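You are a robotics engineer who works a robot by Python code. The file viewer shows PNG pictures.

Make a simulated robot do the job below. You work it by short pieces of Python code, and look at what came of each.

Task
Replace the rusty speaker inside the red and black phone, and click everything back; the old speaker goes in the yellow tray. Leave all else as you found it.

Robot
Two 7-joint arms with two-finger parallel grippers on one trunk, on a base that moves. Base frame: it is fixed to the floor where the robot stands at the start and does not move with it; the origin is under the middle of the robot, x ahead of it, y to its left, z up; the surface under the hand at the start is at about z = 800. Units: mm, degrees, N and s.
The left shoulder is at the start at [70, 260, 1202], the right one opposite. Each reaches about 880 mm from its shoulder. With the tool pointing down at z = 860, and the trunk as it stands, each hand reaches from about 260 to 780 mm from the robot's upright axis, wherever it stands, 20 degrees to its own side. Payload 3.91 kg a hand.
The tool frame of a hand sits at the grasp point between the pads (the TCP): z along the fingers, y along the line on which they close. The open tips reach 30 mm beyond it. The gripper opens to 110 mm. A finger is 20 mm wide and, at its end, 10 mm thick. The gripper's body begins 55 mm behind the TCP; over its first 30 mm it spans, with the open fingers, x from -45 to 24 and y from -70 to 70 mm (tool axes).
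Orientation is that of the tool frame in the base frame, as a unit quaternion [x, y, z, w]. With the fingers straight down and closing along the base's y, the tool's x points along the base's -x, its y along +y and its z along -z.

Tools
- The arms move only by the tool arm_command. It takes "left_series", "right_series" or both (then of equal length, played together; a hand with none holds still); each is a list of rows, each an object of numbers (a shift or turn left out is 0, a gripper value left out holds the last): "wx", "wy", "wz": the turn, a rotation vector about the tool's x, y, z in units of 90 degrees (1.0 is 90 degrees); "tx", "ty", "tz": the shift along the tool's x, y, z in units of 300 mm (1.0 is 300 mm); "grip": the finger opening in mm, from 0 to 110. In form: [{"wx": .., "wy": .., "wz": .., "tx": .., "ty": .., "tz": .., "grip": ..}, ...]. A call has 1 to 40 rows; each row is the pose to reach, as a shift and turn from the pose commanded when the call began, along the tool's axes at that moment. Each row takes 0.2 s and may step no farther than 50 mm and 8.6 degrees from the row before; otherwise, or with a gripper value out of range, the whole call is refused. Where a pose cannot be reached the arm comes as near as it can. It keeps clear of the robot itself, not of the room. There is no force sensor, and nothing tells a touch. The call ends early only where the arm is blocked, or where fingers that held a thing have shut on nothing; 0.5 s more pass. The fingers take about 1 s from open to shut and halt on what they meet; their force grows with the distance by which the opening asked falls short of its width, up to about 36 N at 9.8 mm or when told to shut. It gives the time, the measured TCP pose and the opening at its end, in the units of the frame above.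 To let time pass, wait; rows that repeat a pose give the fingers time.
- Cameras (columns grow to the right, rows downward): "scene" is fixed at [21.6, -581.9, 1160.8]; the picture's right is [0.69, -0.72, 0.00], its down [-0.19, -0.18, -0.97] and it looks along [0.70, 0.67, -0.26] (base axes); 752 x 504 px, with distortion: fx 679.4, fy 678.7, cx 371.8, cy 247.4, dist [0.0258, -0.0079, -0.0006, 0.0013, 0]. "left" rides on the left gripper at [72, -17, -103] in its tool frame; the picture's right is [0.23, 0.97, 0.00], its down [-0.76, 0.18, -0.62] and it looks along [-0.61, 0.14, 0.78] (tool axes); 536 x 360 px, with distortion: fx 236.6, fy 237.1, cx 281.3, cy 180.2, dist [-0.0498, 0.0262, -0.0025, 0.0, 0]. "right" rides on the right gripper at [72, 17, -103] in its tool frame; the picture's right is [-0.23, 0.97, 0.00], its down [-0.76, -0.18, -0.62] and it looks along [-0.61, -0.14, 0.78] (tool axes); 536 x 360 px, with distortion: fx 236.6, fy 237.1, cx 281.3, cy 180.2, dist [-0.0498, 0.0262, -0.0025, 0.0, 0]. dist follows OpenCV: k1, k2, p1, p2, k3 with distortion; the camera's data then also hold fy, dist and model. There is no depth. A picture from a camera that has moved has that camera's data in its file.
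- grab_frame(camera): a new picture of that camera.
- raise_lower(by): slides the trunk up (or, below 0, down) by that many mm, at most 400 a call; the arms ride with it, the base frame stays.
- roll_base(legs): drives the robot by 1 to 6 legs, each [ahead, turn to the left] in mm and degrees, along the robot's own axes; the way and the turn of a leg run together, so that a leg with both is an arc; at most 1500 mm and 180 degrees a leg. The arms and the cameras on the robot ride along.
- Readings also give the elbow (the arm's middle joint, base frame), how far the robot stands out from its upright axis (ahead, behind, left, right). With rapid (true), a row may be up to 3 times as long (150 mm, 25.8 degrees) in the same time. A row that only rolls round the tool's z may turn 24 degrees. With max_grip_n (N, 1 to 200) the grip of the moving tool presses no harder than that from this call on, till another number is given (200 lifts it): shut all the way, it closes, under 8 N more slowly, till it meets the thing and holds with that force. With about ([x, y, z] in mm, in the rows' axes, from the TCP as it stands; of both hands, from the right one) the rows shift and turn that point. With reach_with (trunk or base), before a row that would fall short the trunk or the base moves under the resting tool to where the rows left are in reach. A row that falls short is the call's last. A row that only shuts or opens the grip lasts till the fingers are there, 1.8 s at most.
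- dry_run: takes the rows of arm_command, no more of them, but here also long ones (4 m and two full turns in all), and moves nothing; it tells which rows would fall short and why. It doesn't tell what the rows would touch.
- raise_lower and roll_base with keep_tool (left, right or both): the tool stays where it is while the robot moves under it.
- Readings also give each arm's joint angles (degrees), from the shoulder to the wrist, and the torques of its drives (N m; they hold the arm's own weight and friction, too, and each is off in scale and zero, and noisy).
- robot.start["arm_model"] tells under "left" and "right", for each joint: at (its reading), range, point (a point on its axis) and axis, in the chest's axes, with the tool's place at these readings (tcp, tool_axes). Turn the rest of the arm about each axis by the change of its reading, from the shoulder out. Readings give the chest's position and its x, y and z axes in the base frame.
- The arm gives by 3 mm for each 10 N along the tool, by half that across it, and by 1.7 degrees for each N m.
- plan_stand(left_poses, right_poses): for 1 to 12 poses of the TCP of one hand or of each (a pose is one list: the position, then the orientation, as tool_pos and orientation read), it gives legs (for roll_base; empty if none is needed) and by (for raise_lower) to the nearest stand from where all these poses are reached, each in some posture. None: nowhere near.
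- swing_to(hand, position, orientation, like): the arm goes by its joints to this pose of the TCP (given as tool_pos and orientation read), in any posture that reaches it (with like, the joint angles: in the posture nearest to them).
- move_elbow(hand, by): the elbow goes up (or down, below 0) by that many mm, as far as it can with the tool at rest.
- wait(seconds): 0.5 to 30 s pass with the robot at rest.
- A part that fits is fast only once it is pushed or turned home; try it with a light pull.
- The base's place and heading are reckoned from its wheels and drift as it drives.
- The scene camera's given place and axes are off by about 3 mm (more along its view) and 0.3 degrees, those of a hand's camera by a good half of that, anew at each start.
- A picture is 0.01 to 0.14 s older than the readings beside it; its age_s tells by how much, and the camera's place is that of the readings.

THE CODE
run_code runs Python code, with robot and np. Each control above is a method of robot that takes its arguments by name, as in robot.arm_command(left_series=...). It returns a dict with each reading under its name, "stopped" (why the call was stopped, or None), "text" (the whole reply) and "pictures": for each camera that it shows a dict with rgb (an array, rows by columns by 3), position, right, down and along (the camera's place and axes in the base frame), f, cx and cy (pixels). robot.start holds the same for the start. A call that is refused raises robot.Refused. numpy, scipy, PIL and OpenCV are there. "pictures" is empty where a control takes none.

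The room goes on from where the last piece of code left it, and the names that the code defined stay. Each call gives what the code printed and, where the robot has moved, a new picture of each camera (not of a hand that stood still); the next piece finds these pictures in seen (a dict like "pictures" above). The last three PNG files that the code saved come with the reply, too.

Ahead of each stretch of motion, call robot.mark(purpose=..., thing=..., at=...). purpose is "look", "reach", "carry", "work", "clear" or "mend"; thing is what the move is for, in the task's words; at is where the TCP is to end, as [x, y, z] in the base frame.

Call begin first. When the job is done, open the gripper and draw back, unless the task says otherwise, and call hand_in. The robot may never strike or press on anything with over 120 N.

Request:
begin()

```text
The code runs in /workdir/runs/start0.
time_s: 0.0
left_tool_pos: [376.9, 86.7, 981.6]
left_orientation: [0.0, 1.0, 0.0, 0.0]
left_finger_gap: 110.0
left_joint angles: [100.5, 12.8, -92.1, 129.2, -83.6, 8.1, -153.3]
left_joint torques: [16.95, 0.97, 7.13, -1.04, 0.11, -0.1, 0.07]
left_elbow: [439.7, 316.0, 1271.6]
right_tool_pos: [529.9, -345.6, 988.0]
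right_orientation: [-0.001, 1.0, 0.0, 0.0]
right_finger_gap: 110.2
right_joint angles: [105.8, 44.1, -105.8, 98.8, -83.6, 10.4, 143.7]
right_joint torques: [20.57, -4.51, 8.69, -1.25, -0.18, 0.24, 0.53]
right_elbow: [354.5, -505.3, 1273.9]
trunk travel left (down, up): [-712.0, 228.0]
robot x, y, heading: [0.5, 3.9, -0.0]
stands out: [584.0, 284.0, 382.0, 579.0]
chest position: [-0.3, -0.2, 1202.1]
chest axes: [[1.0, 0.0, -0.0002], [0.0, 1.0, 0.0001], [0.0002, -0.0001, 1.0]]
at 0 s; pictures: scene, right, left
```

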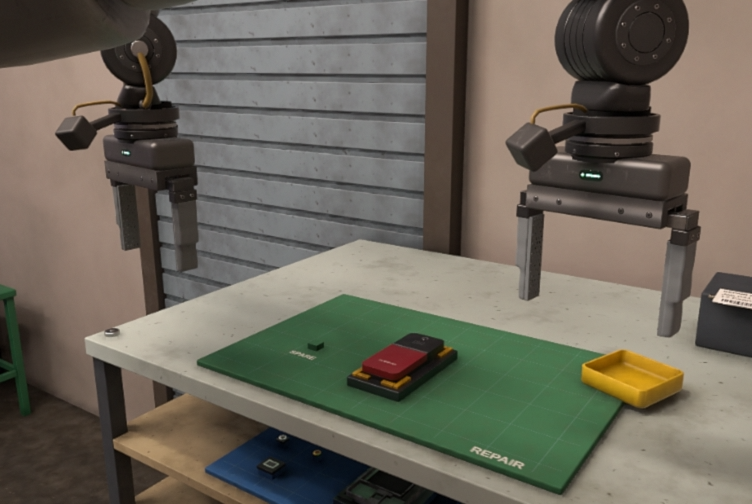

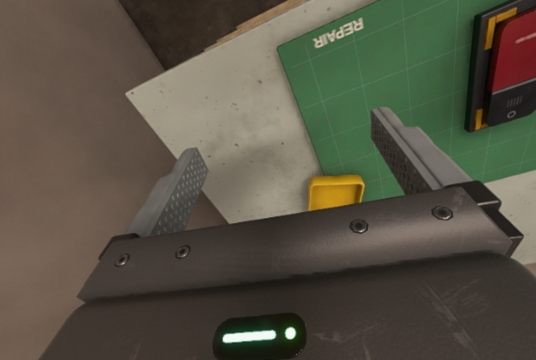

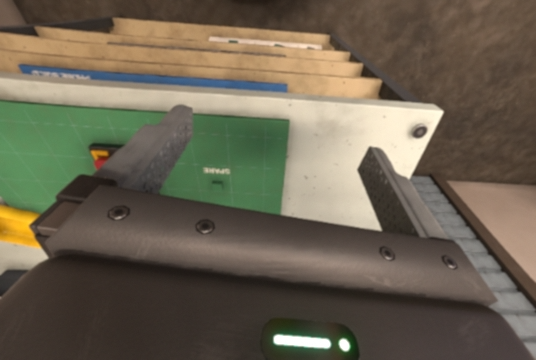

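```python
import cv2, json
from PIL import Image
print(robot.start.keys())
print(robot.start['arm_model'])
P=robot.start['pictures']
for k,v in P.items(): print(k,{a:b for a,b in v.items() if a!='rgb'})
def crop(pic,box,s,name):
    im=pic['rgb'] if isinstance(pic,dict) else pic
    x0,y0,x1,y1=box
    c=cv2.resize(np.ascontiguousarray(im[y0:y1,x0:x1]),None,fx=s,fy=s,interpolation=cv2.INTER_CUBIC)
    Image.fromarray(c).save(name)
crop(P['scene'],(280,310,480,420),6,'a.png')
crop(P['right'],(436,0,536,150),6,'b.png')
```

```text
dict_keys(['stopped', 'text', 'time_s', 'left_tool_pos', 'left_orientation', 'left_finger_gap', 'left_joint angles', 'left_joint torques', 'left_elbow', 'right_tool_pos', 'right_orientation', 'right_finger_gap', 'right_joint angles', 'right_joint torques', 'right_elbow', 'trunk travel left (down, up)', 'robot x, y, heading', 'stands out', 'chest position', 'chest axes', 'pictures', 'arm_model'])
{'left': {'at': [100.51, 12.79, -92.11, 129.23, -83.65, 8.1, -153.3], 'range': [[-66.0, 170.0], [-23.0, 147.0], [-147.0, 147.0], [2.0, 144.0], [-84.0, 84.0], [-115.0, 115.0], [-172.0, 172.0]], 'point': [[69.8, 187.9, 0.1], [69.8, 260.3, 0.1], [178.6, 285.4, 20.3], [439.5, 313.8, 67.6], [366.5, 92.4, 46.6], [376.3, 87.5, -30.2], [376.2, 87.4, -85.2]], 'axis': [[0.0, -1.0, 0.0001], [-0.1826, 0.0001, 0.9832], [-0.9588, -0.2214, -0.1781], [0.1745, 0.0357, -0.984], [-0.8844, 0.4449, -0.1407], [0.4494, 0.8933, -0.0003], [0.0003, 0.0002, 1.0]], 'slides': [False, False, False, False, False, False, False], 'tcp': [376.2, 87.4, -220.2], 'tool_axes': [[-1.0, 0.0001, 0.0003], [0.0001, 1.0, -0.0002], [-0.0003, -0.0002, -1.0]]}, 'right': {'at': [105.76, 44.12, -105.83, 98.82, -83.65, 10.41, 143.74], 'range': [[-66.0, 170.0], [-23.0, 147.0], [-147.0, 147.0], [2.0, 144.0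], [-84.0, 84.0], [-115.0, 115.0], [-172.0, 172.0]], 'point': [[69.8, -187.6, 0.1], [69.8, -260.0, 0.1], [148.2, -339.0, 22.3], [353.5, -502.0, 71.5], [518.3, -336.9, 51.7], [529.6, -345.2, -24.6], [529.5, -345.2, -79.6]], 'axis': [[0.0, -1.0, 0.0001], [0.2718, -0.0001, -0.9623], [0.6909, -0.6961, 0.1952], [-0.0788, 0.1959, 0.9774], [0.7929, -0.582, 0.1806], [0.5918, 0.8061, -0.0006], [-0.0005, -0.0005, -1.0]], 'slides': [False, False, False, False, False, False, False], 'tcp': [529.5, -345.3, -214.6], 'tool_axes': [[-1.0, 0.0004, 0.0004], [0.0004, 1.0, -0.0005], [-0.0005, -0.0005, -1.0]]}}
scene {'position': array([  21.6, -581.9, 1160.8]), 'right': array([ 0.6905, -0.7233,  0.    ]), 'down': array([-0.1872, -0.1787, -0.9659]), 'along': array([ 0.6987,  0.667 , -0.2588]), 'f': 679.4, 'cx': 371.8, 'cy': 247.4, 'fy': 678.7, 'dist': array([ 0.0258, -0.0079, -0.0006,  0.0013,  0.    ]), 'model': 'radial', 'age_s': 0.104}
right {'position': array([ 456. , -327.8, 1091.8]), 'right': array([0.2267, 0.9739, 0.    ]), 'down': array([ 0.7622, -0.1774,  0.6225]), 'along': array([ 0.6063, -0.1411, -0.7826]), 'f': 236.6, 'cx': 281.3, 'cy': 180.2, 'fy': 237.1, 'dist': array([-0.0498,  0.0262, -0.0025,  0.    ,  0.    ]), 'model': 'radial', 'age_s': 0.087}
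left {'position': array([ 304.6,   71.2, 1085.2]), 'right': array([-0.2253,  0.9743, -0.0014]), 'down': array([0.7622, 0.1772, 0.6226]), 'along': array([ 0.6068,  0.1392, -0.7825]), 'f': 236.6, 'cx': 281.3, 'cy': 180.2, 'fy': 237.1, 'dist': array([-0.0498,  0.0262, -0.0025,  0.    ,  0.    ]), 'model': 'radial', 'age_s': 0.095}
at 0 s; pictures: a.png, b.png
```

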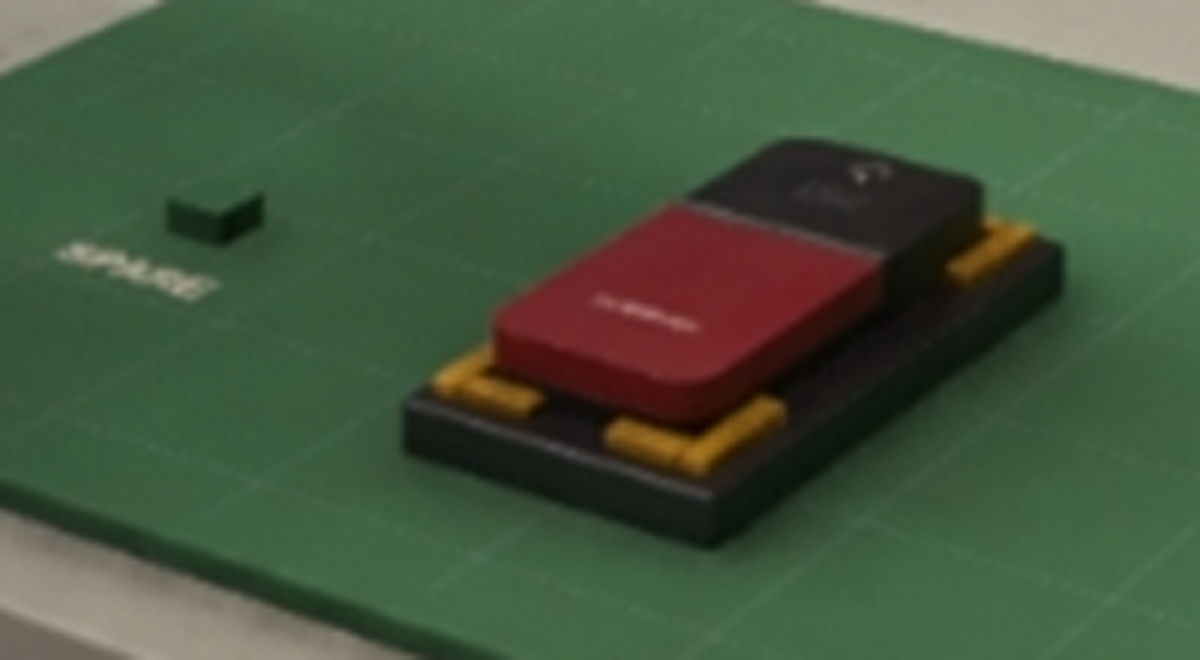

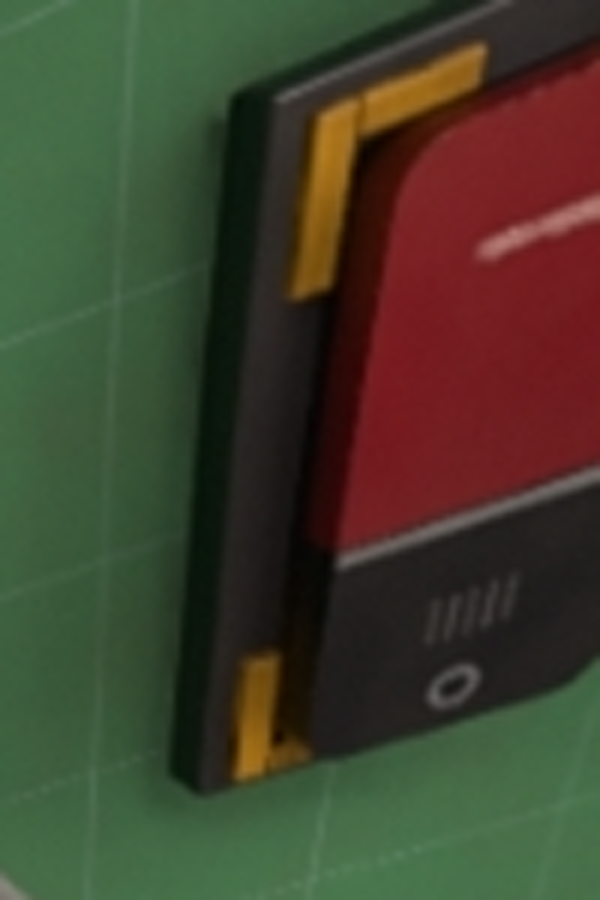

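```python
from scipy.spatial.transform import Rotation as R
def grab(cam,n=8):
    ims=[];p=None
    for i in range(n):
        r=robot.grab_frame(camera=cam); p=r['pictures'][cam]; ims.append(p['rgb'].astype(np.float32))
    p=dict(p); p['f32']=np.mean(ims,0); p['rgb']=np.clip(p['f32']+.5,0,255).astype(np.uint8); p['sd']=np.std(ims,0).mean()
    return p
def Kof(p): return np.array([[p['f'],0,p['cx']],[0,p['fy'],p['cy']],[0,0,1.]])
def ray(p,uv):
    n=cv2.undistortPoints(np.array([[uv]],float),Kof(p),np.array(p['dist'],float))[0,0]
    d=n[0]*np.array(p['right'])+n[1]*np.array(p['down'])+np.array(p['along'])
    return np.array(p['position'],float),d/np.linalg.norm(d)
def onz(p,uv,z):
    o,d=ray(p,uv); return o+d*(z-o[2])/d[2]
def proj(p,X):
    X=np.atleast_2d(np.array(X,float))-p['position']
    M=np.array([p['right'],p['down'],p['along']])
    Xc=X@M.T
    return cv2.projectPoints(Xc,np.zeros(3),np.zeros(3),Kof(p),np.array(p['dist'],float))[0][:,0]
def tri(obs):
    A=np.zeros((3,3));b=np.zeros(3);rs=[]
    for p,uv in obs:
        o,d=ray(p,uv);M=np.eye(3)-np.outer(d,d);A+=M;b+=M@o;rs.append((o,M))
    X=np.linalg.solve(A,b)
    return X,[round(float(np.linalg.norm(M@(X-o))),2) for o,M in rs]
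np.set_printoptions(precision=2,suppress=True)
S0=grab('scene',12);R0=grab('right',12);L0=grab('left',12)
print(S0['sd'],R0['sd'],L0['sd'])
def crop(pic,box,s,name,gamma=1.0,grid=0):
    im=pic.get('f32',pic['rgb']) if isinstance(pic,dict) else pic
    x0,y0,x1,y1=box
    c=cv2.resize(np.ascontiguousarray(im[y0:y1,x0:x1]).astype(np.float32),None,fx=s,fy=s,interpolation=cv2.INTER_CUBIC)
    c=(255*(np.clip(c,0,255)/255)**gamma).astype(np.uint8)
    if grid:
        for x in range((x0//grid+1)*grid,x1,grid):
            X=int((x-x0+.5)*s); cv2.line(c,(X,0),(X,8),(255,255,0),1); cv2.putText(c,str(x),(X-12,22),0,.4,(255,255,0))
        for y in range((y0//grid+1)*grid,y1,grid):
            Y=int((y-y0+.5)*s); cv2.line(c,(0,Y),(8,Y),(255,255,0),1); cv2.putText(c,str(y),(10,Y+4),0,.4,(255,255,0))
    if name: Image.fromarray(c).save(name)
    return c
crop(S0,(335,320,470,410),10,'a.png',.7,10)
crop(L0,(70,120,270,220),6,'b.png',.7,10)
crop(S0,(0,200,752,504),2,'c.png',.8)
```

```text
0.7294906 2.9655948 5.514204
at 0 s; pictures: a.png, b.png, c.png
```

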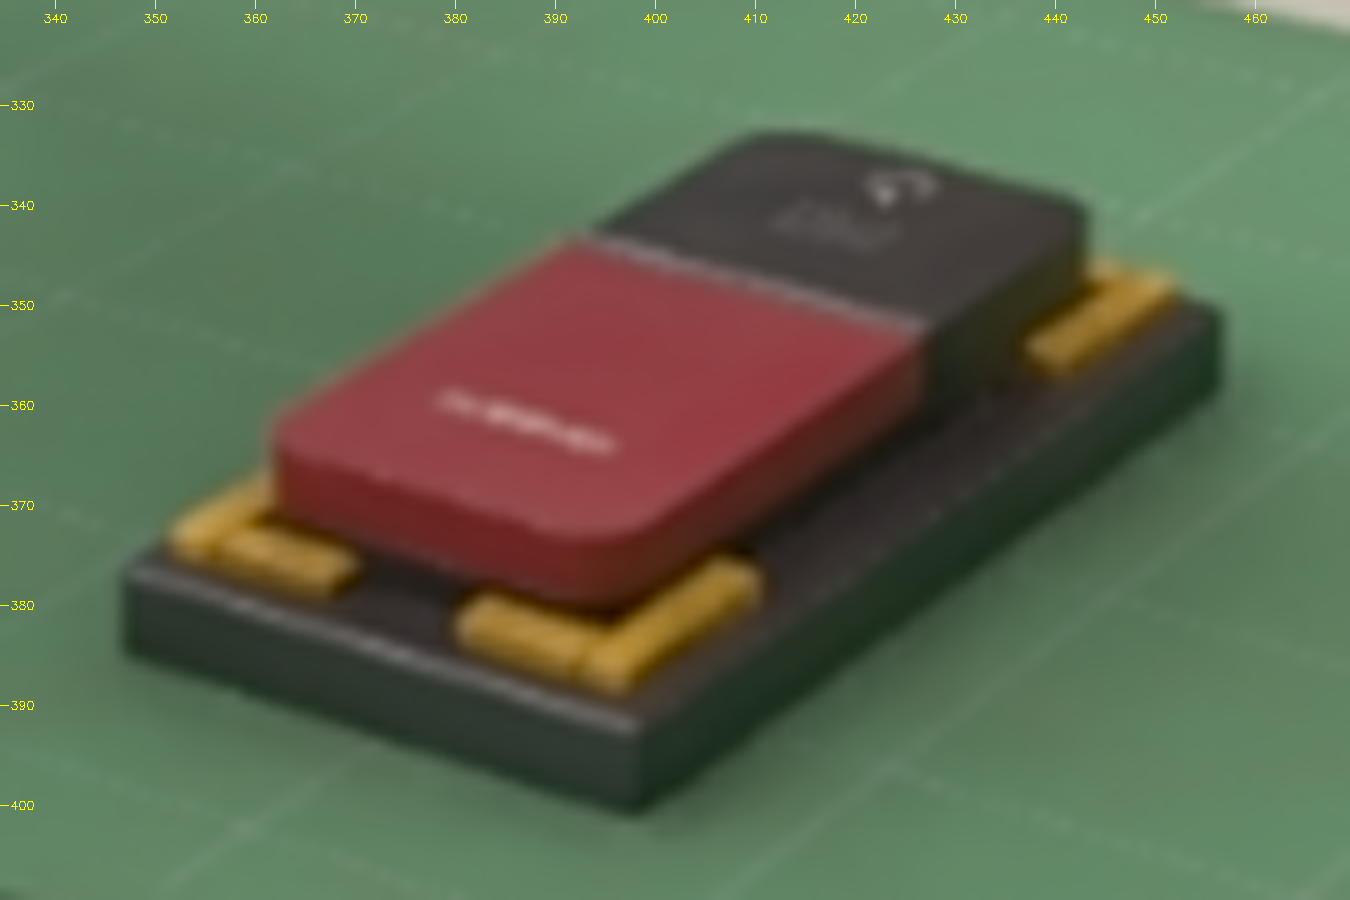

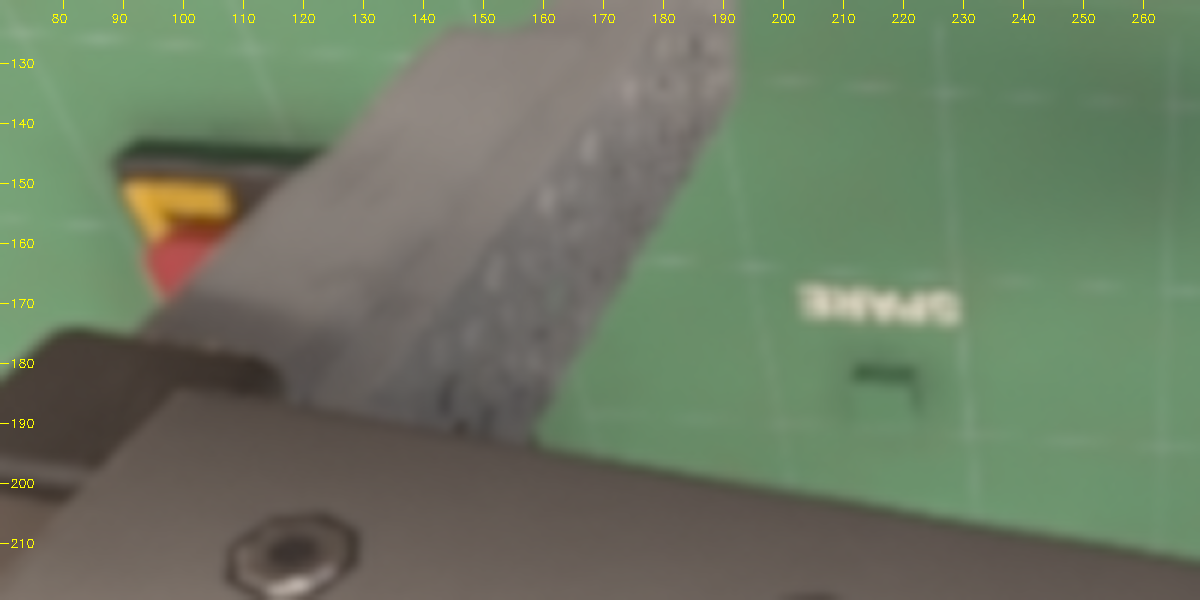

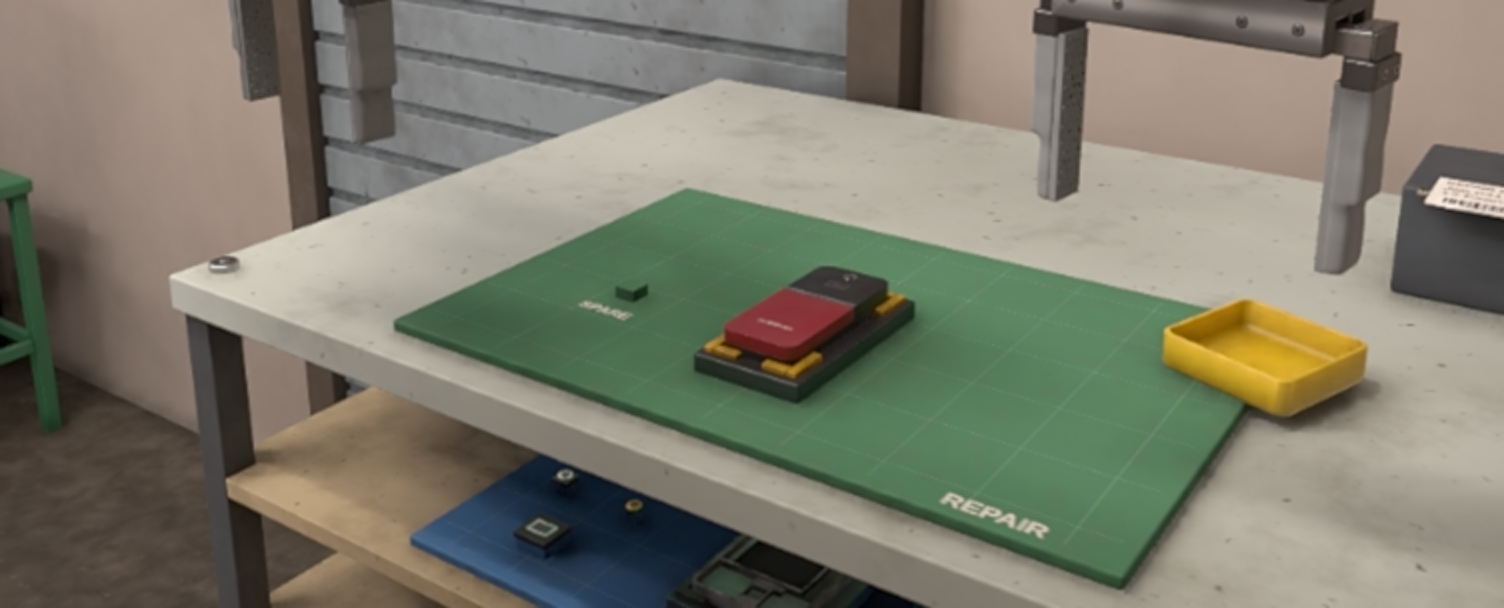

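```python
crop(S0,(195,410,455,504),6,'a.png',.6,10)
crop(S0,(280,325,340,370),16,'b.png',.7,10)
crop(L0,(0,0,400,120),4,'c.png',.8,20)
```

```text
at 0 s; pictures: a.png, b.png, c.png
```

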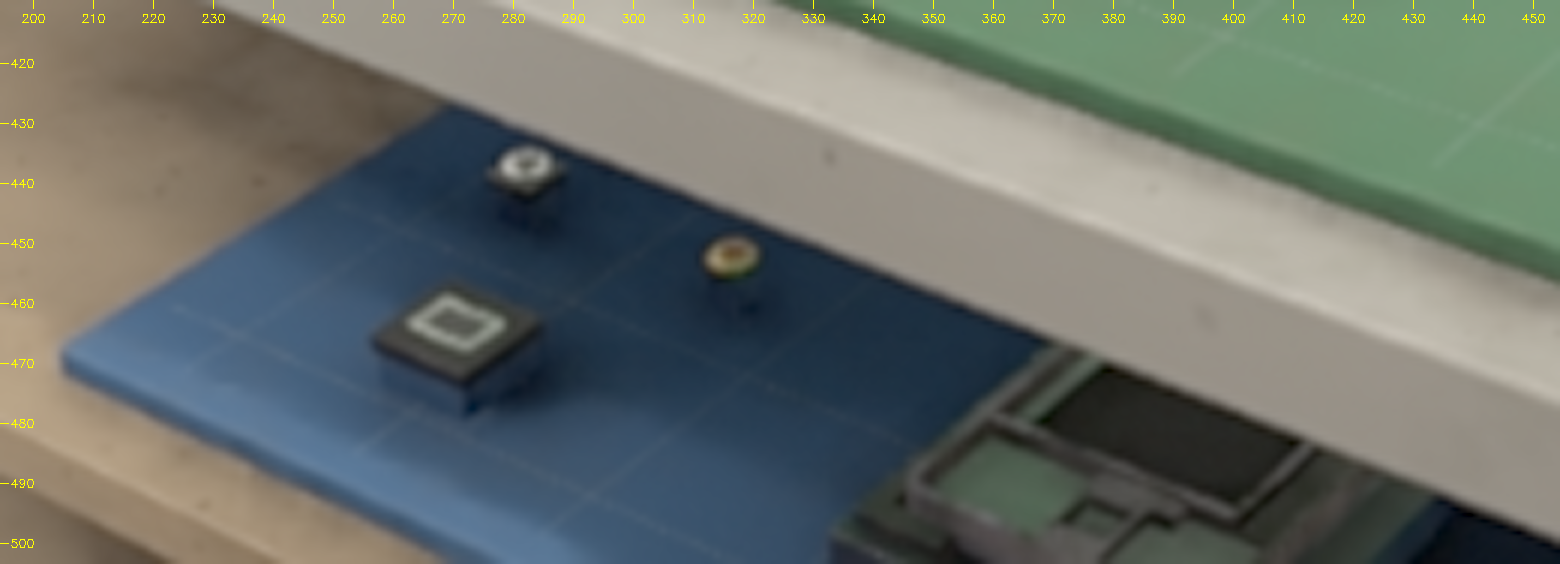

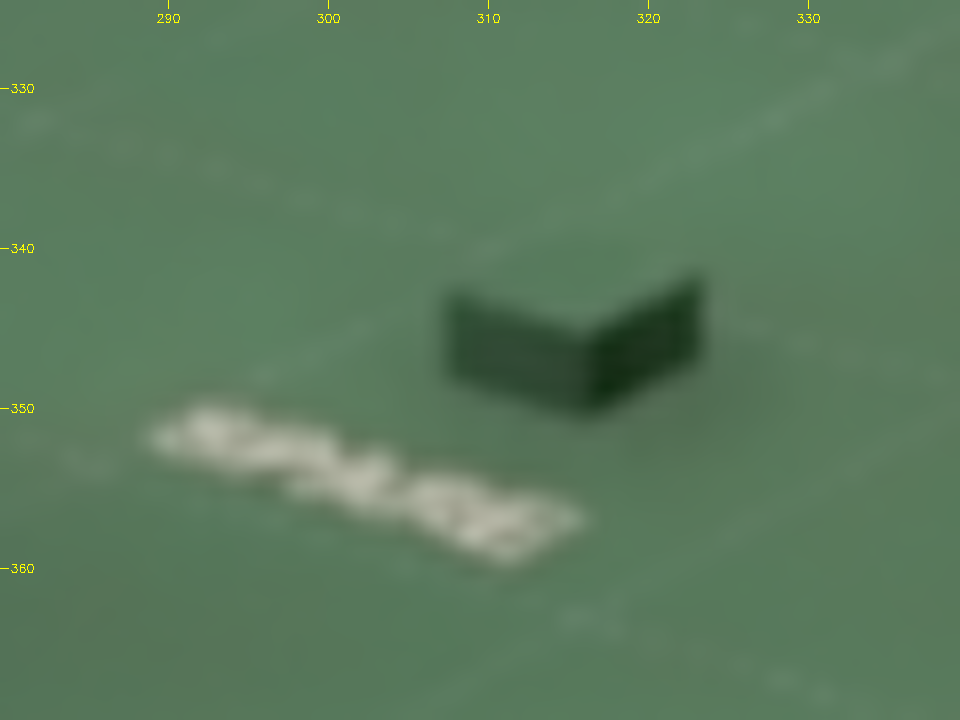

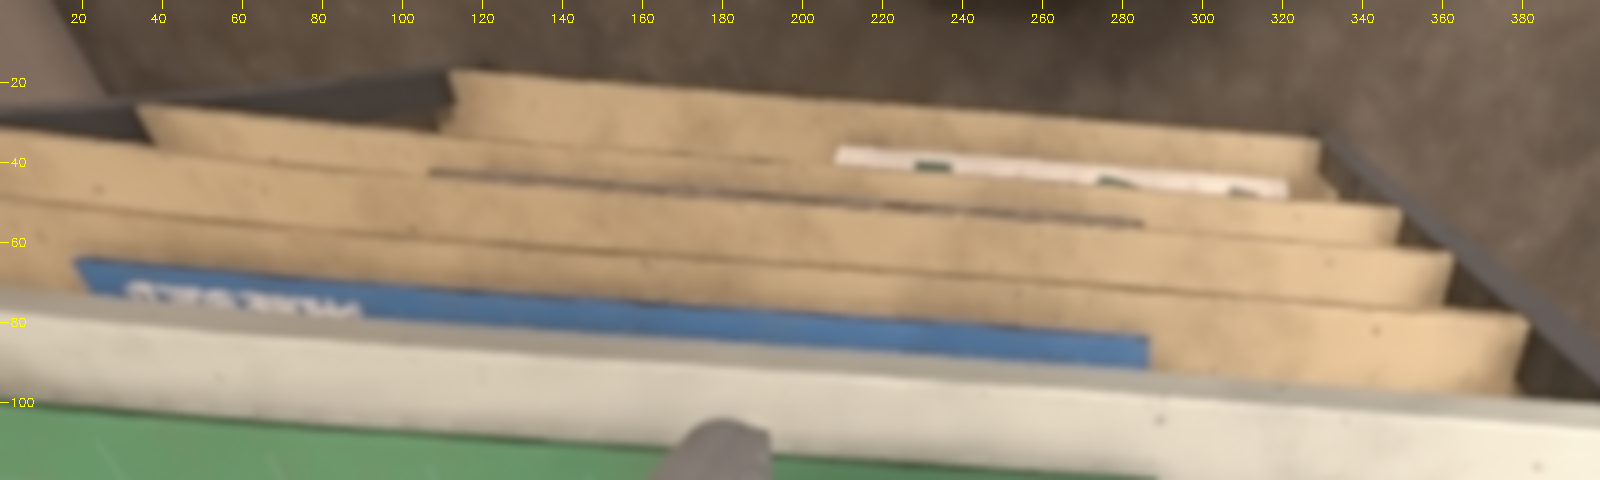

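```python
crop(S0,(80,310,140,365),16,'a.png',.8,10)
crop(L0,(395,100,455,155),16,'b.png',1,10)
crop(S0,(560,260,752,420),6,'c.png',.8,10)
print('corner part',tri([(S0,(111.5,330.5)),(L0,(419,131))]))
print('table corner',tri([(S0,(85.5,338)),(L0,(443,111))]))
print('mat corner',tri([(S0,(197,361)),(L0,(289,120))]))
print('mat corner R',tri([(S0,(561,490)),(R0,(277,47))]))
print('stand',tri([(S0,(315.5,342)),(L0,(217,187))]))
print('yellow corner',tri([(S0,(396,386.5)),(L0,(90,150)),(R0,(488.5,18))]))
print('seam R',tri([(S0,(427,352.5)),(R0,(491.5,93.5))]))
print('cam ring',tri([(S0,(424.5,338.2)),(R0,(511.3,114))]))
```

```text
corner part (array([400.92, 273.04, 811.62]), [2.5, 2.5])
table corner (array([372.33, 291.83, 804.27]), [2.95, 2.95])
mat corner (array([427.73, 107.11, 808.4 ]), [3.7, 3.7])
mat corner R (array([ 499.7 , -344.68,  809.61]), [2.75, 2.75])
stand (array([551.9 ,  27.24, 817.3 ]), [4.01, 4.01])
yellow corner (array([ 518.52, -140.1 ,  824.83]), [4.01, 3.27, 1.05])
seam R (array([ 585.62, -130.16,  843.6 ]), [0.43, 0.43])
cam ring (array([ 615.11, -102.11,  844.32]), [0.58, 0.58])
at 0 s; pictures: a.png, b.png, c.png
```

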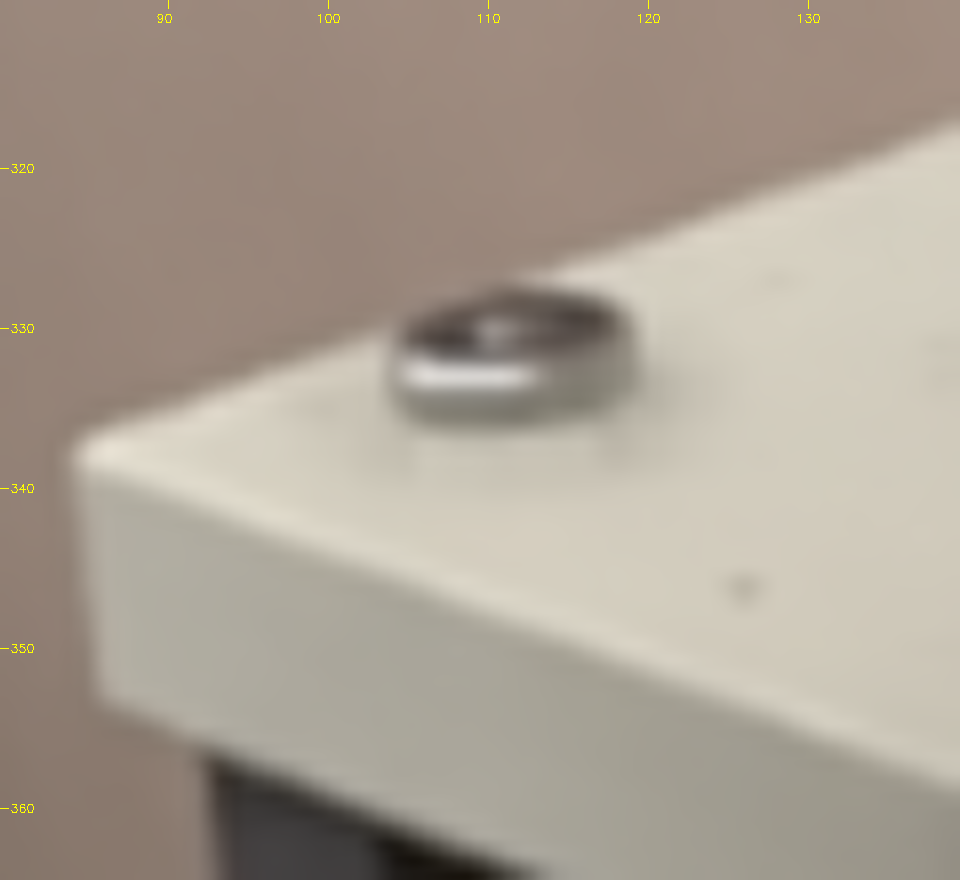

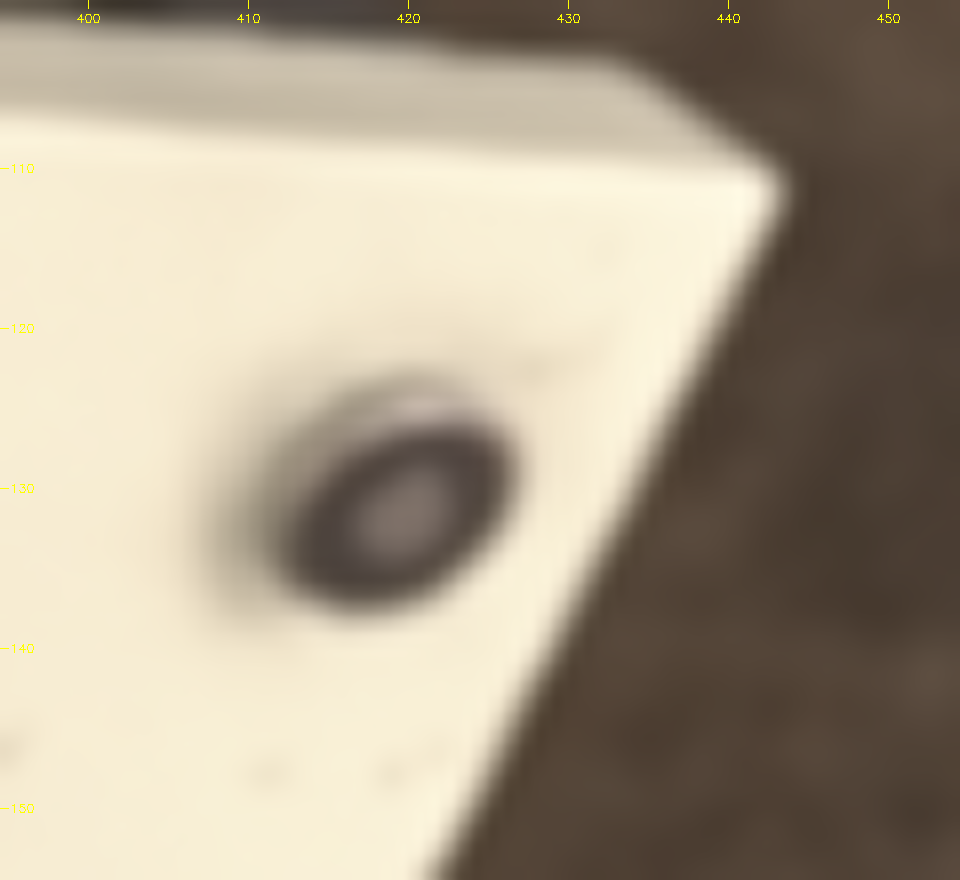

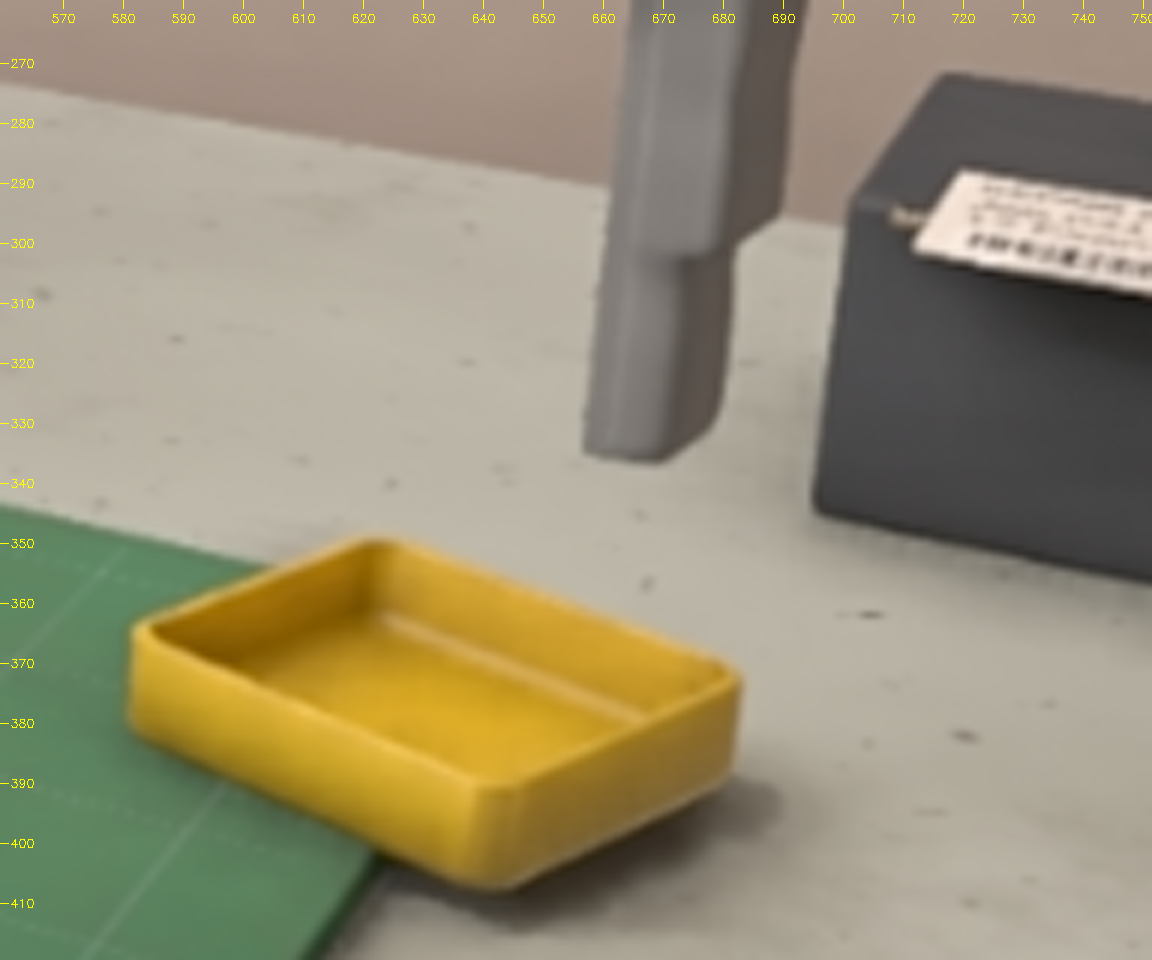

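```python
r=robot.grab_frame(camera='right'); print(r['text'])
for p in (S0,R0,L0): print(p['position'],p['along'])
def ortho(p,c,z,half,s=8,yaw=0,name=None,gamma=.7,tick=10,hy=None):
    # image up = +u (dir yaw), image left = +v
    hy=hy or half
    n=int(2*half*s);m=int(2*hy*s)
    u=half-(np.arange(n)+.5)/s; v=hy-(np.arange(m)+.5)/s
    V,U=np.meshgrid(v,u); a=np.radians(yaw)
    X=np.stack([c[0]+U*np.cos(a)-V*np.sin(a),c[1]+U*np.sin(a)+V*np.cos(a),np.full_like(U,z)],-1)-p['position']
    Xc=X@np.array([p['right'],p['down'],p['along']]).T
    x=Xc[...,0]/Xc[...,2];y=Xc[...,1]/Xc[...,2];k1,k2,p1,p2,k3=p['dist'];r2=x*x+y*y
    g=1+k1*r2+k2*r2*r2
    xd=x*g+2*p1*x*y+p2*(r2+2*x*x);yd=y*g+p1*(r2+2*y*y)+2*p2*x*y
    im=p.get('f32',p['rgb']).astype(np.float32)
    o=cv2.remap(im,(xd*p['f']+p['cx']).astype(np.float32),(yd*p['fy']+p['cy']).astype(np.float32),cv2.INTER_CUBIC)
    o=(255*(np.clip(o,0,255)/255)**gamma).astype(np.uint8)
    if tick:
        for t in range(-int(hy//tick)*tick,int(hy)+1,tick):
            X_=int((hy-t)*s);cv2.line(o,(X_,0),(X_,8),(255,255,0));cv2.putText(o,str(t),(X_-10,20),0,.4,(255,255,0))
        for t in range(-int(half//tick)*tick,int(half)+1,tick):
            Y=int((half-t)*s);cv2.line(o,(0,Y),(8,Y),(255,255,0));cv2.putText(o,str(t),(10,Y+4),0,.4,(255,255,0))
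        cv2.drawMarker(o,(m//2,n//2),(0,255,255),0,9)
    if name: Image.fromarray(o).save(name)
    return o
def save(ims,name): Image.fromarray(np.hstack(ims)).save(name)
save([ortho(p,(575,-105),841,90,4) for p in (S0,R0)],'a.png')
save([ortho(p,(600,-80),806,260,1.2,tick=50,hy=400) for p in (S0,)],'b.png')
Image.fromarray(np.vstack([ortho(p,(600,-80),806,260,1.2,tick=50,hy=400) for p in (R0,L0)])).save('c.png')
```

```text
taken
[  21.6 -581.9 1160.8] [ 0.7   0.67 -0.26]
[ 456.  -327.8 1091.8] [ 0.61 -0.14 -0.78]
[ 304.6   71.2 1085.2] [ 0.61  0.14 -0.78]
at 0 s; pictures: a.png, b.png, c.png
```

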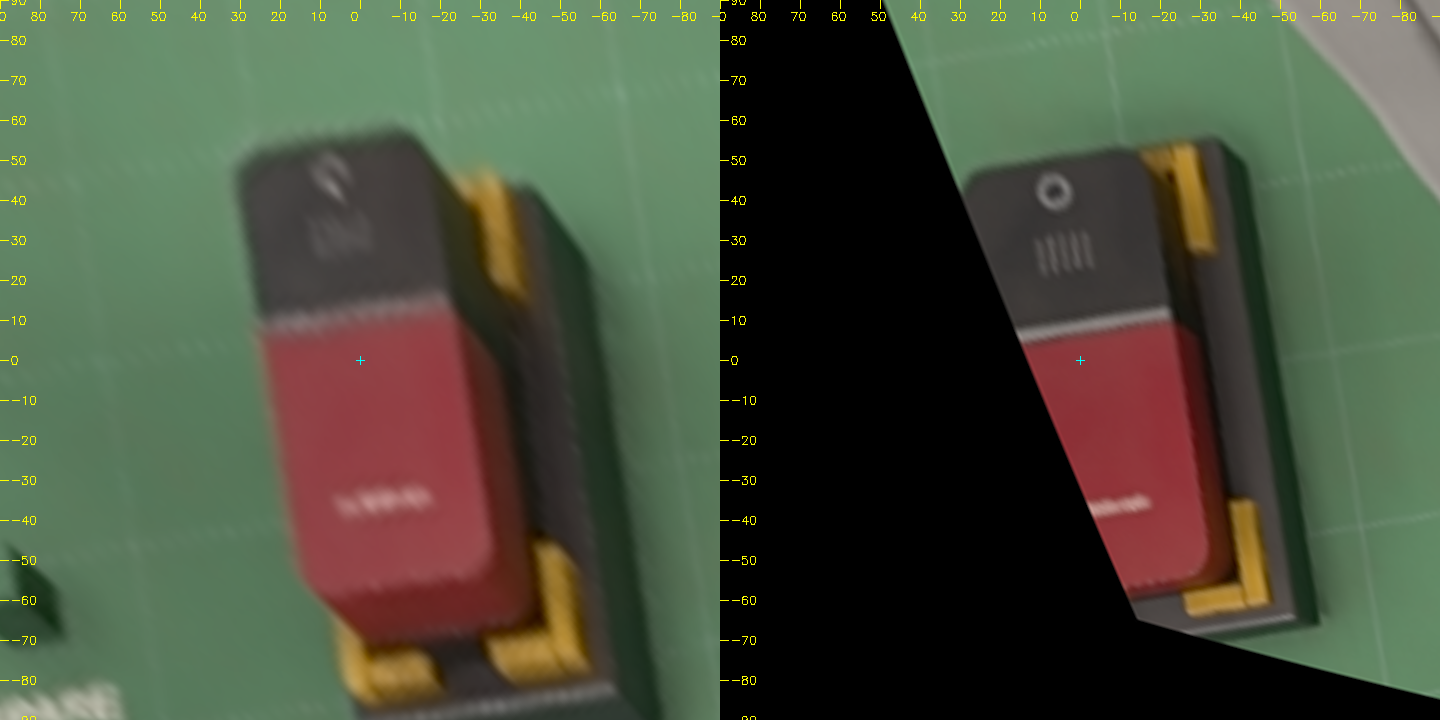

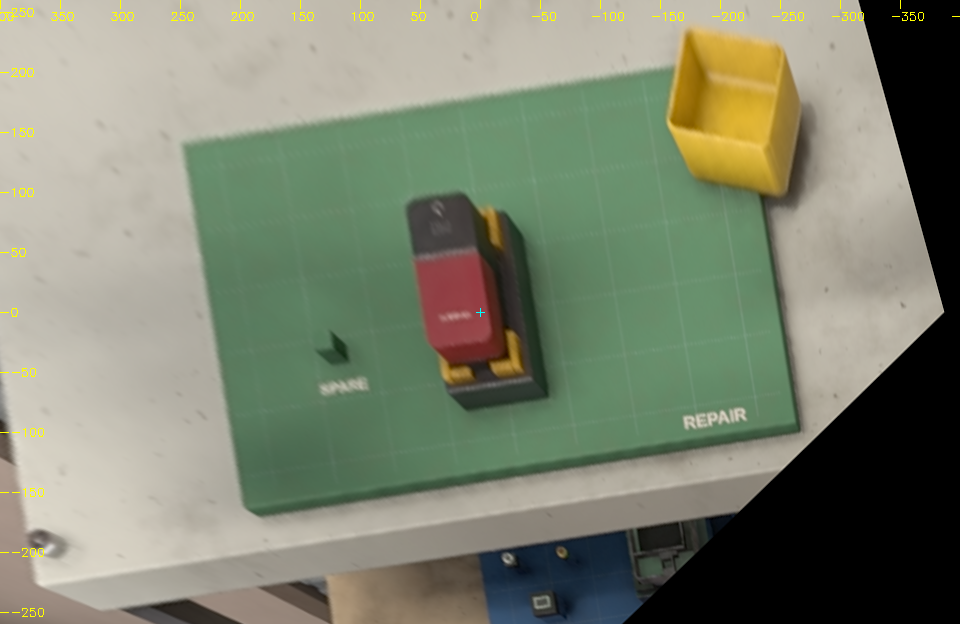

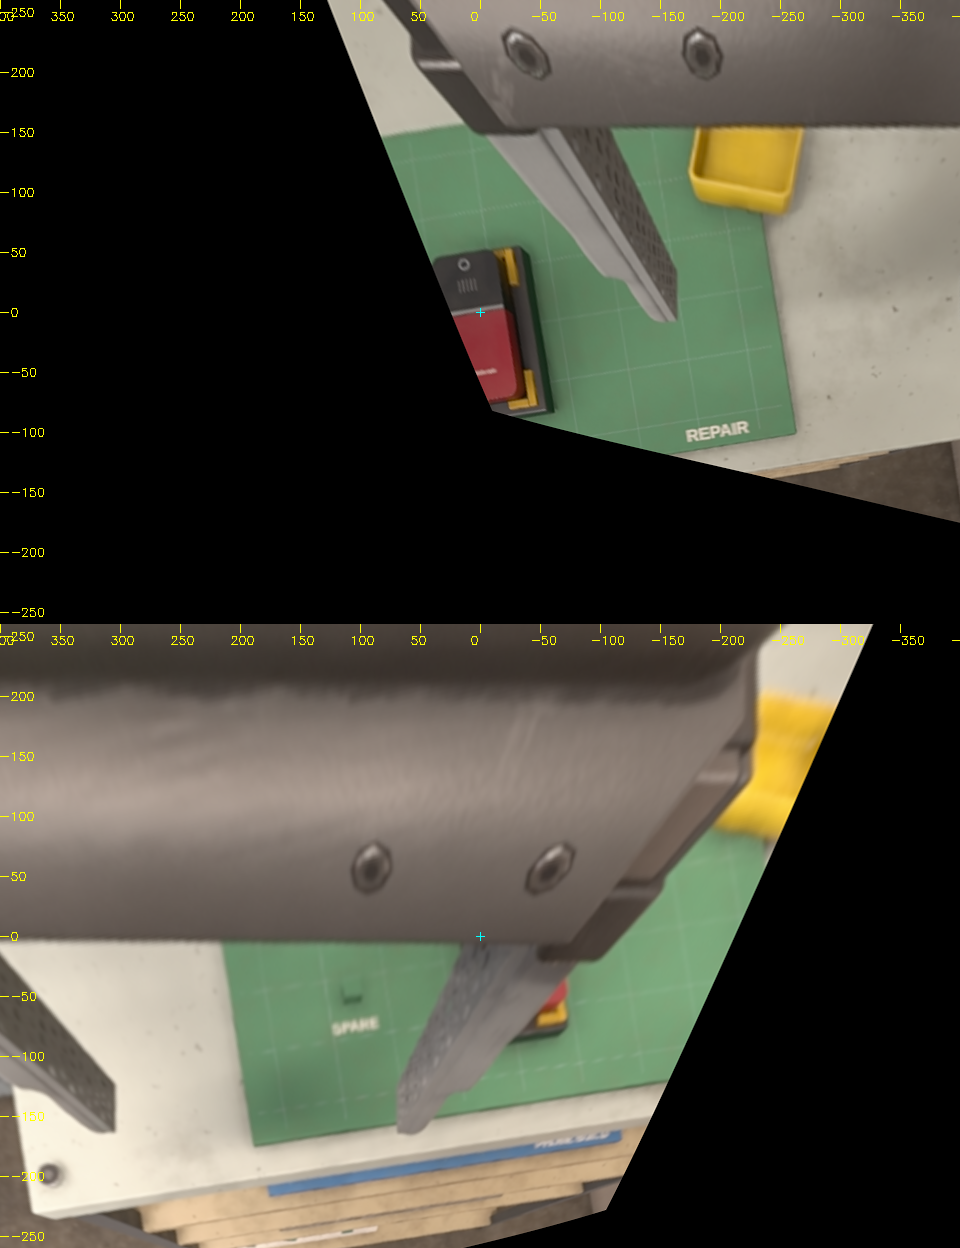

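```python
from scipy.spatial.transform import Slerp
RD=R.from_quat([0,1,0,0])
def ori(yaw): return R.from_euler('z',yaw,degrees=True)*RD
cmd={h:[np.array(robot.start[h+'_tool_pos'],float),RD,110.] for h in ('left','right')}
last=robot.start; LOG=[]
def mkrows(h,poses):
    p0,R0_,_=cmd[h]; rows=[]
    for p,Q,g in poses:
        t=R0_.inv().apply(np.array(p)-p0)/300; w=(R0_.inv()*Q).as_rotvec()/(np.pi/2)
        d=dict(tx=t[0],ty=t[1],tz=t[2],wx=w[0],wy=w[1],wz=w[2]); d={k:float(v) for k,v in d.items()}
        if g is not None: d['grip']=float(g)
        rows.append(d)
    return rows
def path(h,pts,Q=None,g=None,step=36,n=None,rad=30,gspan=(0,1),qspan=(0,1)):
    p0,Q0,g0=cmd[h]; Q=Q0 if Q is None else Q
    W=[p0]+[np.array(p,float) for p in pts]; C=[W[0]]
    for i in range(1,len(W)-1):
        a,b,c=W[i-1:i+2]; la=np.linalg.norm(a-b); lc=np.linalg.norm(c-b)
        A=b+(a-b)/la*min(rad,la/2); B=b+(c-b)/lc*min(rad,lc/2)
        C+=[(1-t)**2*A+2*t*(1-t)*b+t*t*B for t in np.linspace(0,1,12)]
    C=np.array(C+[W[-1]]); s=np.r_[0,np.cumsum(np.linalg.norm(np.diff(C,axis=0),axis=1)+1e-9)]
    ang=np.degrees((Q0.inv()*Q).magnitude())
    n=n or int(max(2,np.ceil(s[-1]*1.35/step),np.ceil(ang*1.35/7.5/(qspan[1]-qspan[0]))))
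    t=np.arange(1,n+1)/n; e=.4*t+.6*(1-np.cos(np.pi*t))/2
    sl=Slerp([0,1],R.concatenate([Q0,Q])); out=[]
    for x in e:
        p=np.array([np.interp(x*s[-1],s,C[:,k]) for k in range(3)])
        gg=None if g is None else g0+(g-g0)*np.clip((x-gspan[0])/(gspan[1]-gspan[0]),0,1)
        if g is not None: gg=None if x<gspan[0] else g
        out.append((p,sl(float(np.clip((x-qspan[0])/(qspan[1]-qspan[0]),0,1))),gg))
    return out
def show(r,h):
    Q=R.from_quat(r[h+'_orientation']); e=(Q*RD.inv()).as_euler('zyx',degrees=True)
    print(h,'t',r['time_s'],'stop',r['stopped'],'pos',r[h+'_tool_pos'],'cmd',cmd[h][0],'ypr',e,'gap',r[h+'_finger_gap'])
    print('   q',r[h+'_joint angles'],'tau',r[h+'_joint torques'],'chest',r['chest position'])
def run(left=None,right=None,**kw):
    global last
    a={}; D={h:v for h,v in (('left',left),('right',right)) if v}
    n=max(len(v) for v in D.values())
    for h,v in D.items(): a[h+'_series']=mkrows(h,v+[v[-1]]*(n-len(v)))
    r=robot.arm_command(**a,**kw); last=r
    for h,v in D.items():
        if r['stopped'] is None:
            cmd[h][0]=np.array(v[-1][0],float); cmd[h][1]=v[-1][1]
        else:
            print(r['text']); cmd[h][0]=np.array(r[h+'_tool_pos'],float); cmd[h][1]=R.from_quat(r[h+'_orientation'])
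        gs=[x[2] for x in v if x[2] is not None]
        if gs: cmd[h][2]=gs[-1]
        show(r,h)
    LOG.append(({h:(cmd[h][0].copy(),cmd[h][1],cmd[h][2]) for h in cmd},{k:v for k,v in r.items() if k!='pictures'}))
    return r
def dry(h,poses): 
    r=robot.dry_run(**{h+'_series':mkrows(h,poses)}); print(r['text'])
pp=path('right',[(574,-106,940),(574,-106,900)],ori(9),70,gspan=(.3,1),rad=60)
dry('right',pp+[((574,-106,860),ori(9),None),((725,-305,900),ori(0),None),((725,-305,845),ori(0),None)])
dry('left',[((401,273,900),ori(9),None),((401,273,835),ori(9),None),((401,273,900),ori(9),None),((600,-100,900),ori(9),None),((600,-100,855),ori(9),None)])
robot.mark(purpose='reach',thing='back cover of the red and black phone',at=[574,-106,900])
r=run(right=pp); print(r['text'])
```

```text
right hand would fall short: row 13, 14 (row 13: joint 3 at its end (1 is at the shoulder); short by 23.0 mm and 1.0 degrees; another posture of the arm reaches the last pose; with reach_with the robot looks for a place from which the rows are in reach)
left hand would fall short: row 1, 2, 3, 4, 5 (row 1: joint 3, 7 at its end (1 is at the shoulder); short by 9.0 mm and 0.0 degrees; no clear posture reaches the last pose from here; it does with the base 100.0 mm ahead and 0.0 to the left; it does with the tool turned by [-15.0, -2.0, 0.0] degrees about the base axes; with reach_with the robot looks for a place from which the rows are in reach)
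right t 2.8 stop None pos [572.8, -106.3, 899.4] cmd [ 574. -106.  900.] ypr [ 8.83 -0.11  0.12] gap 70.0
   q [98.2, 9.0, -114.6, 80.6, -68.1, 11.8, 153.3] tau [25.31, -1.14, 8.3, -1.66, -0.09, 0.12, 0.61] chest [-0.2, -0.4, 1203.1]
time_s: 2.8
left_tool_pos: [377.1, 86.8, 981.5]
left_orientation: [0.0, 1.0, 0.0, 0.0]
left_finger_gap: 110.0
left_joint angles: [100.6, 12.8, -92.1, 129.2, -83.7, 8.2, -153.3]
left_joint torques: [16.42, 1.16, 6.79, -1.48, 0.08, -0.07, 0.09]
left_elbow: [439.7, 316.0, 1271.6]
right_tool_pos: [572.8, -106.3, 899.4]
right_orientation: [-0.077, 0.997, 0.001, 0.001]
right_finger_gap: 70.0
right_joint angles: [98.2, 9.0, -114.6, 80.6, -68.1, 11.8, 153.3]
right_joint torques: [25.31, -1.14, 8.3, -1.66, -0.09, 0.12, 0.61]
right_elbow: [446.7, -291.7, 1242.2]
right joints allow a turn about the tool's z of: [20.0, -340.0]
trunk travel left (down, up): [-712.0, 228.0]
robot x, y, heading: [0.5, 3.9, -0.0]
stands out: [621.0, 284.0, 382.0, 368.0]
chest position: [-0.2, -0.4, 1203.1]
chest axes: [[1.0, 0.0, -0.0002], [0.0, 1.0, -0.0001], [0.0002, 0.0001, 1.0]]
at 3 s; pictures: scene, right
```

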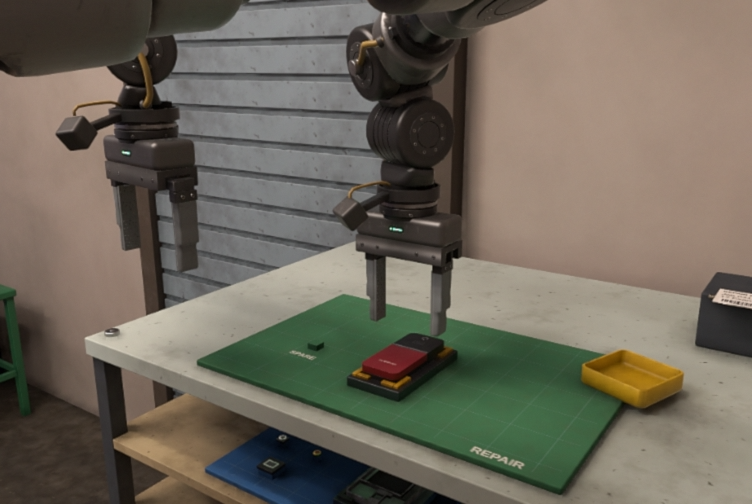

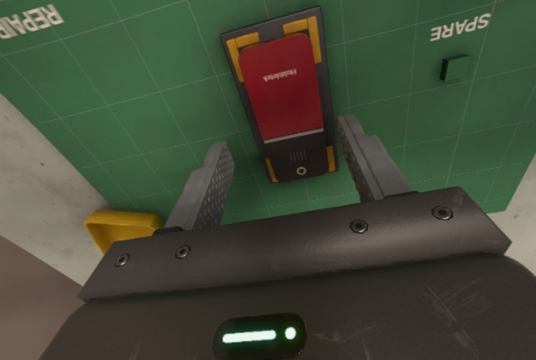

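```python
R1=grab('right',16);S1=grab('scene',6)
print(R1['position'],R1['along'], last['pictures'].keys())
crop(R1,(200,0,370,200),6,'a.png',.6,10)
save([ortho(p,(574,-106),841,75,6,yaw=9,hy=45) for p in (S1,R0,R1)],'b.png')
crop(S1,(335,280,470,410),9,'c.png',.7,10)
```

```text
[ 498.6  -99.4 1002.7] [ 0.62 -0.05 -0.78] dict_keys([])
at 3 s; pictures: a.png, b.png, c.png
```

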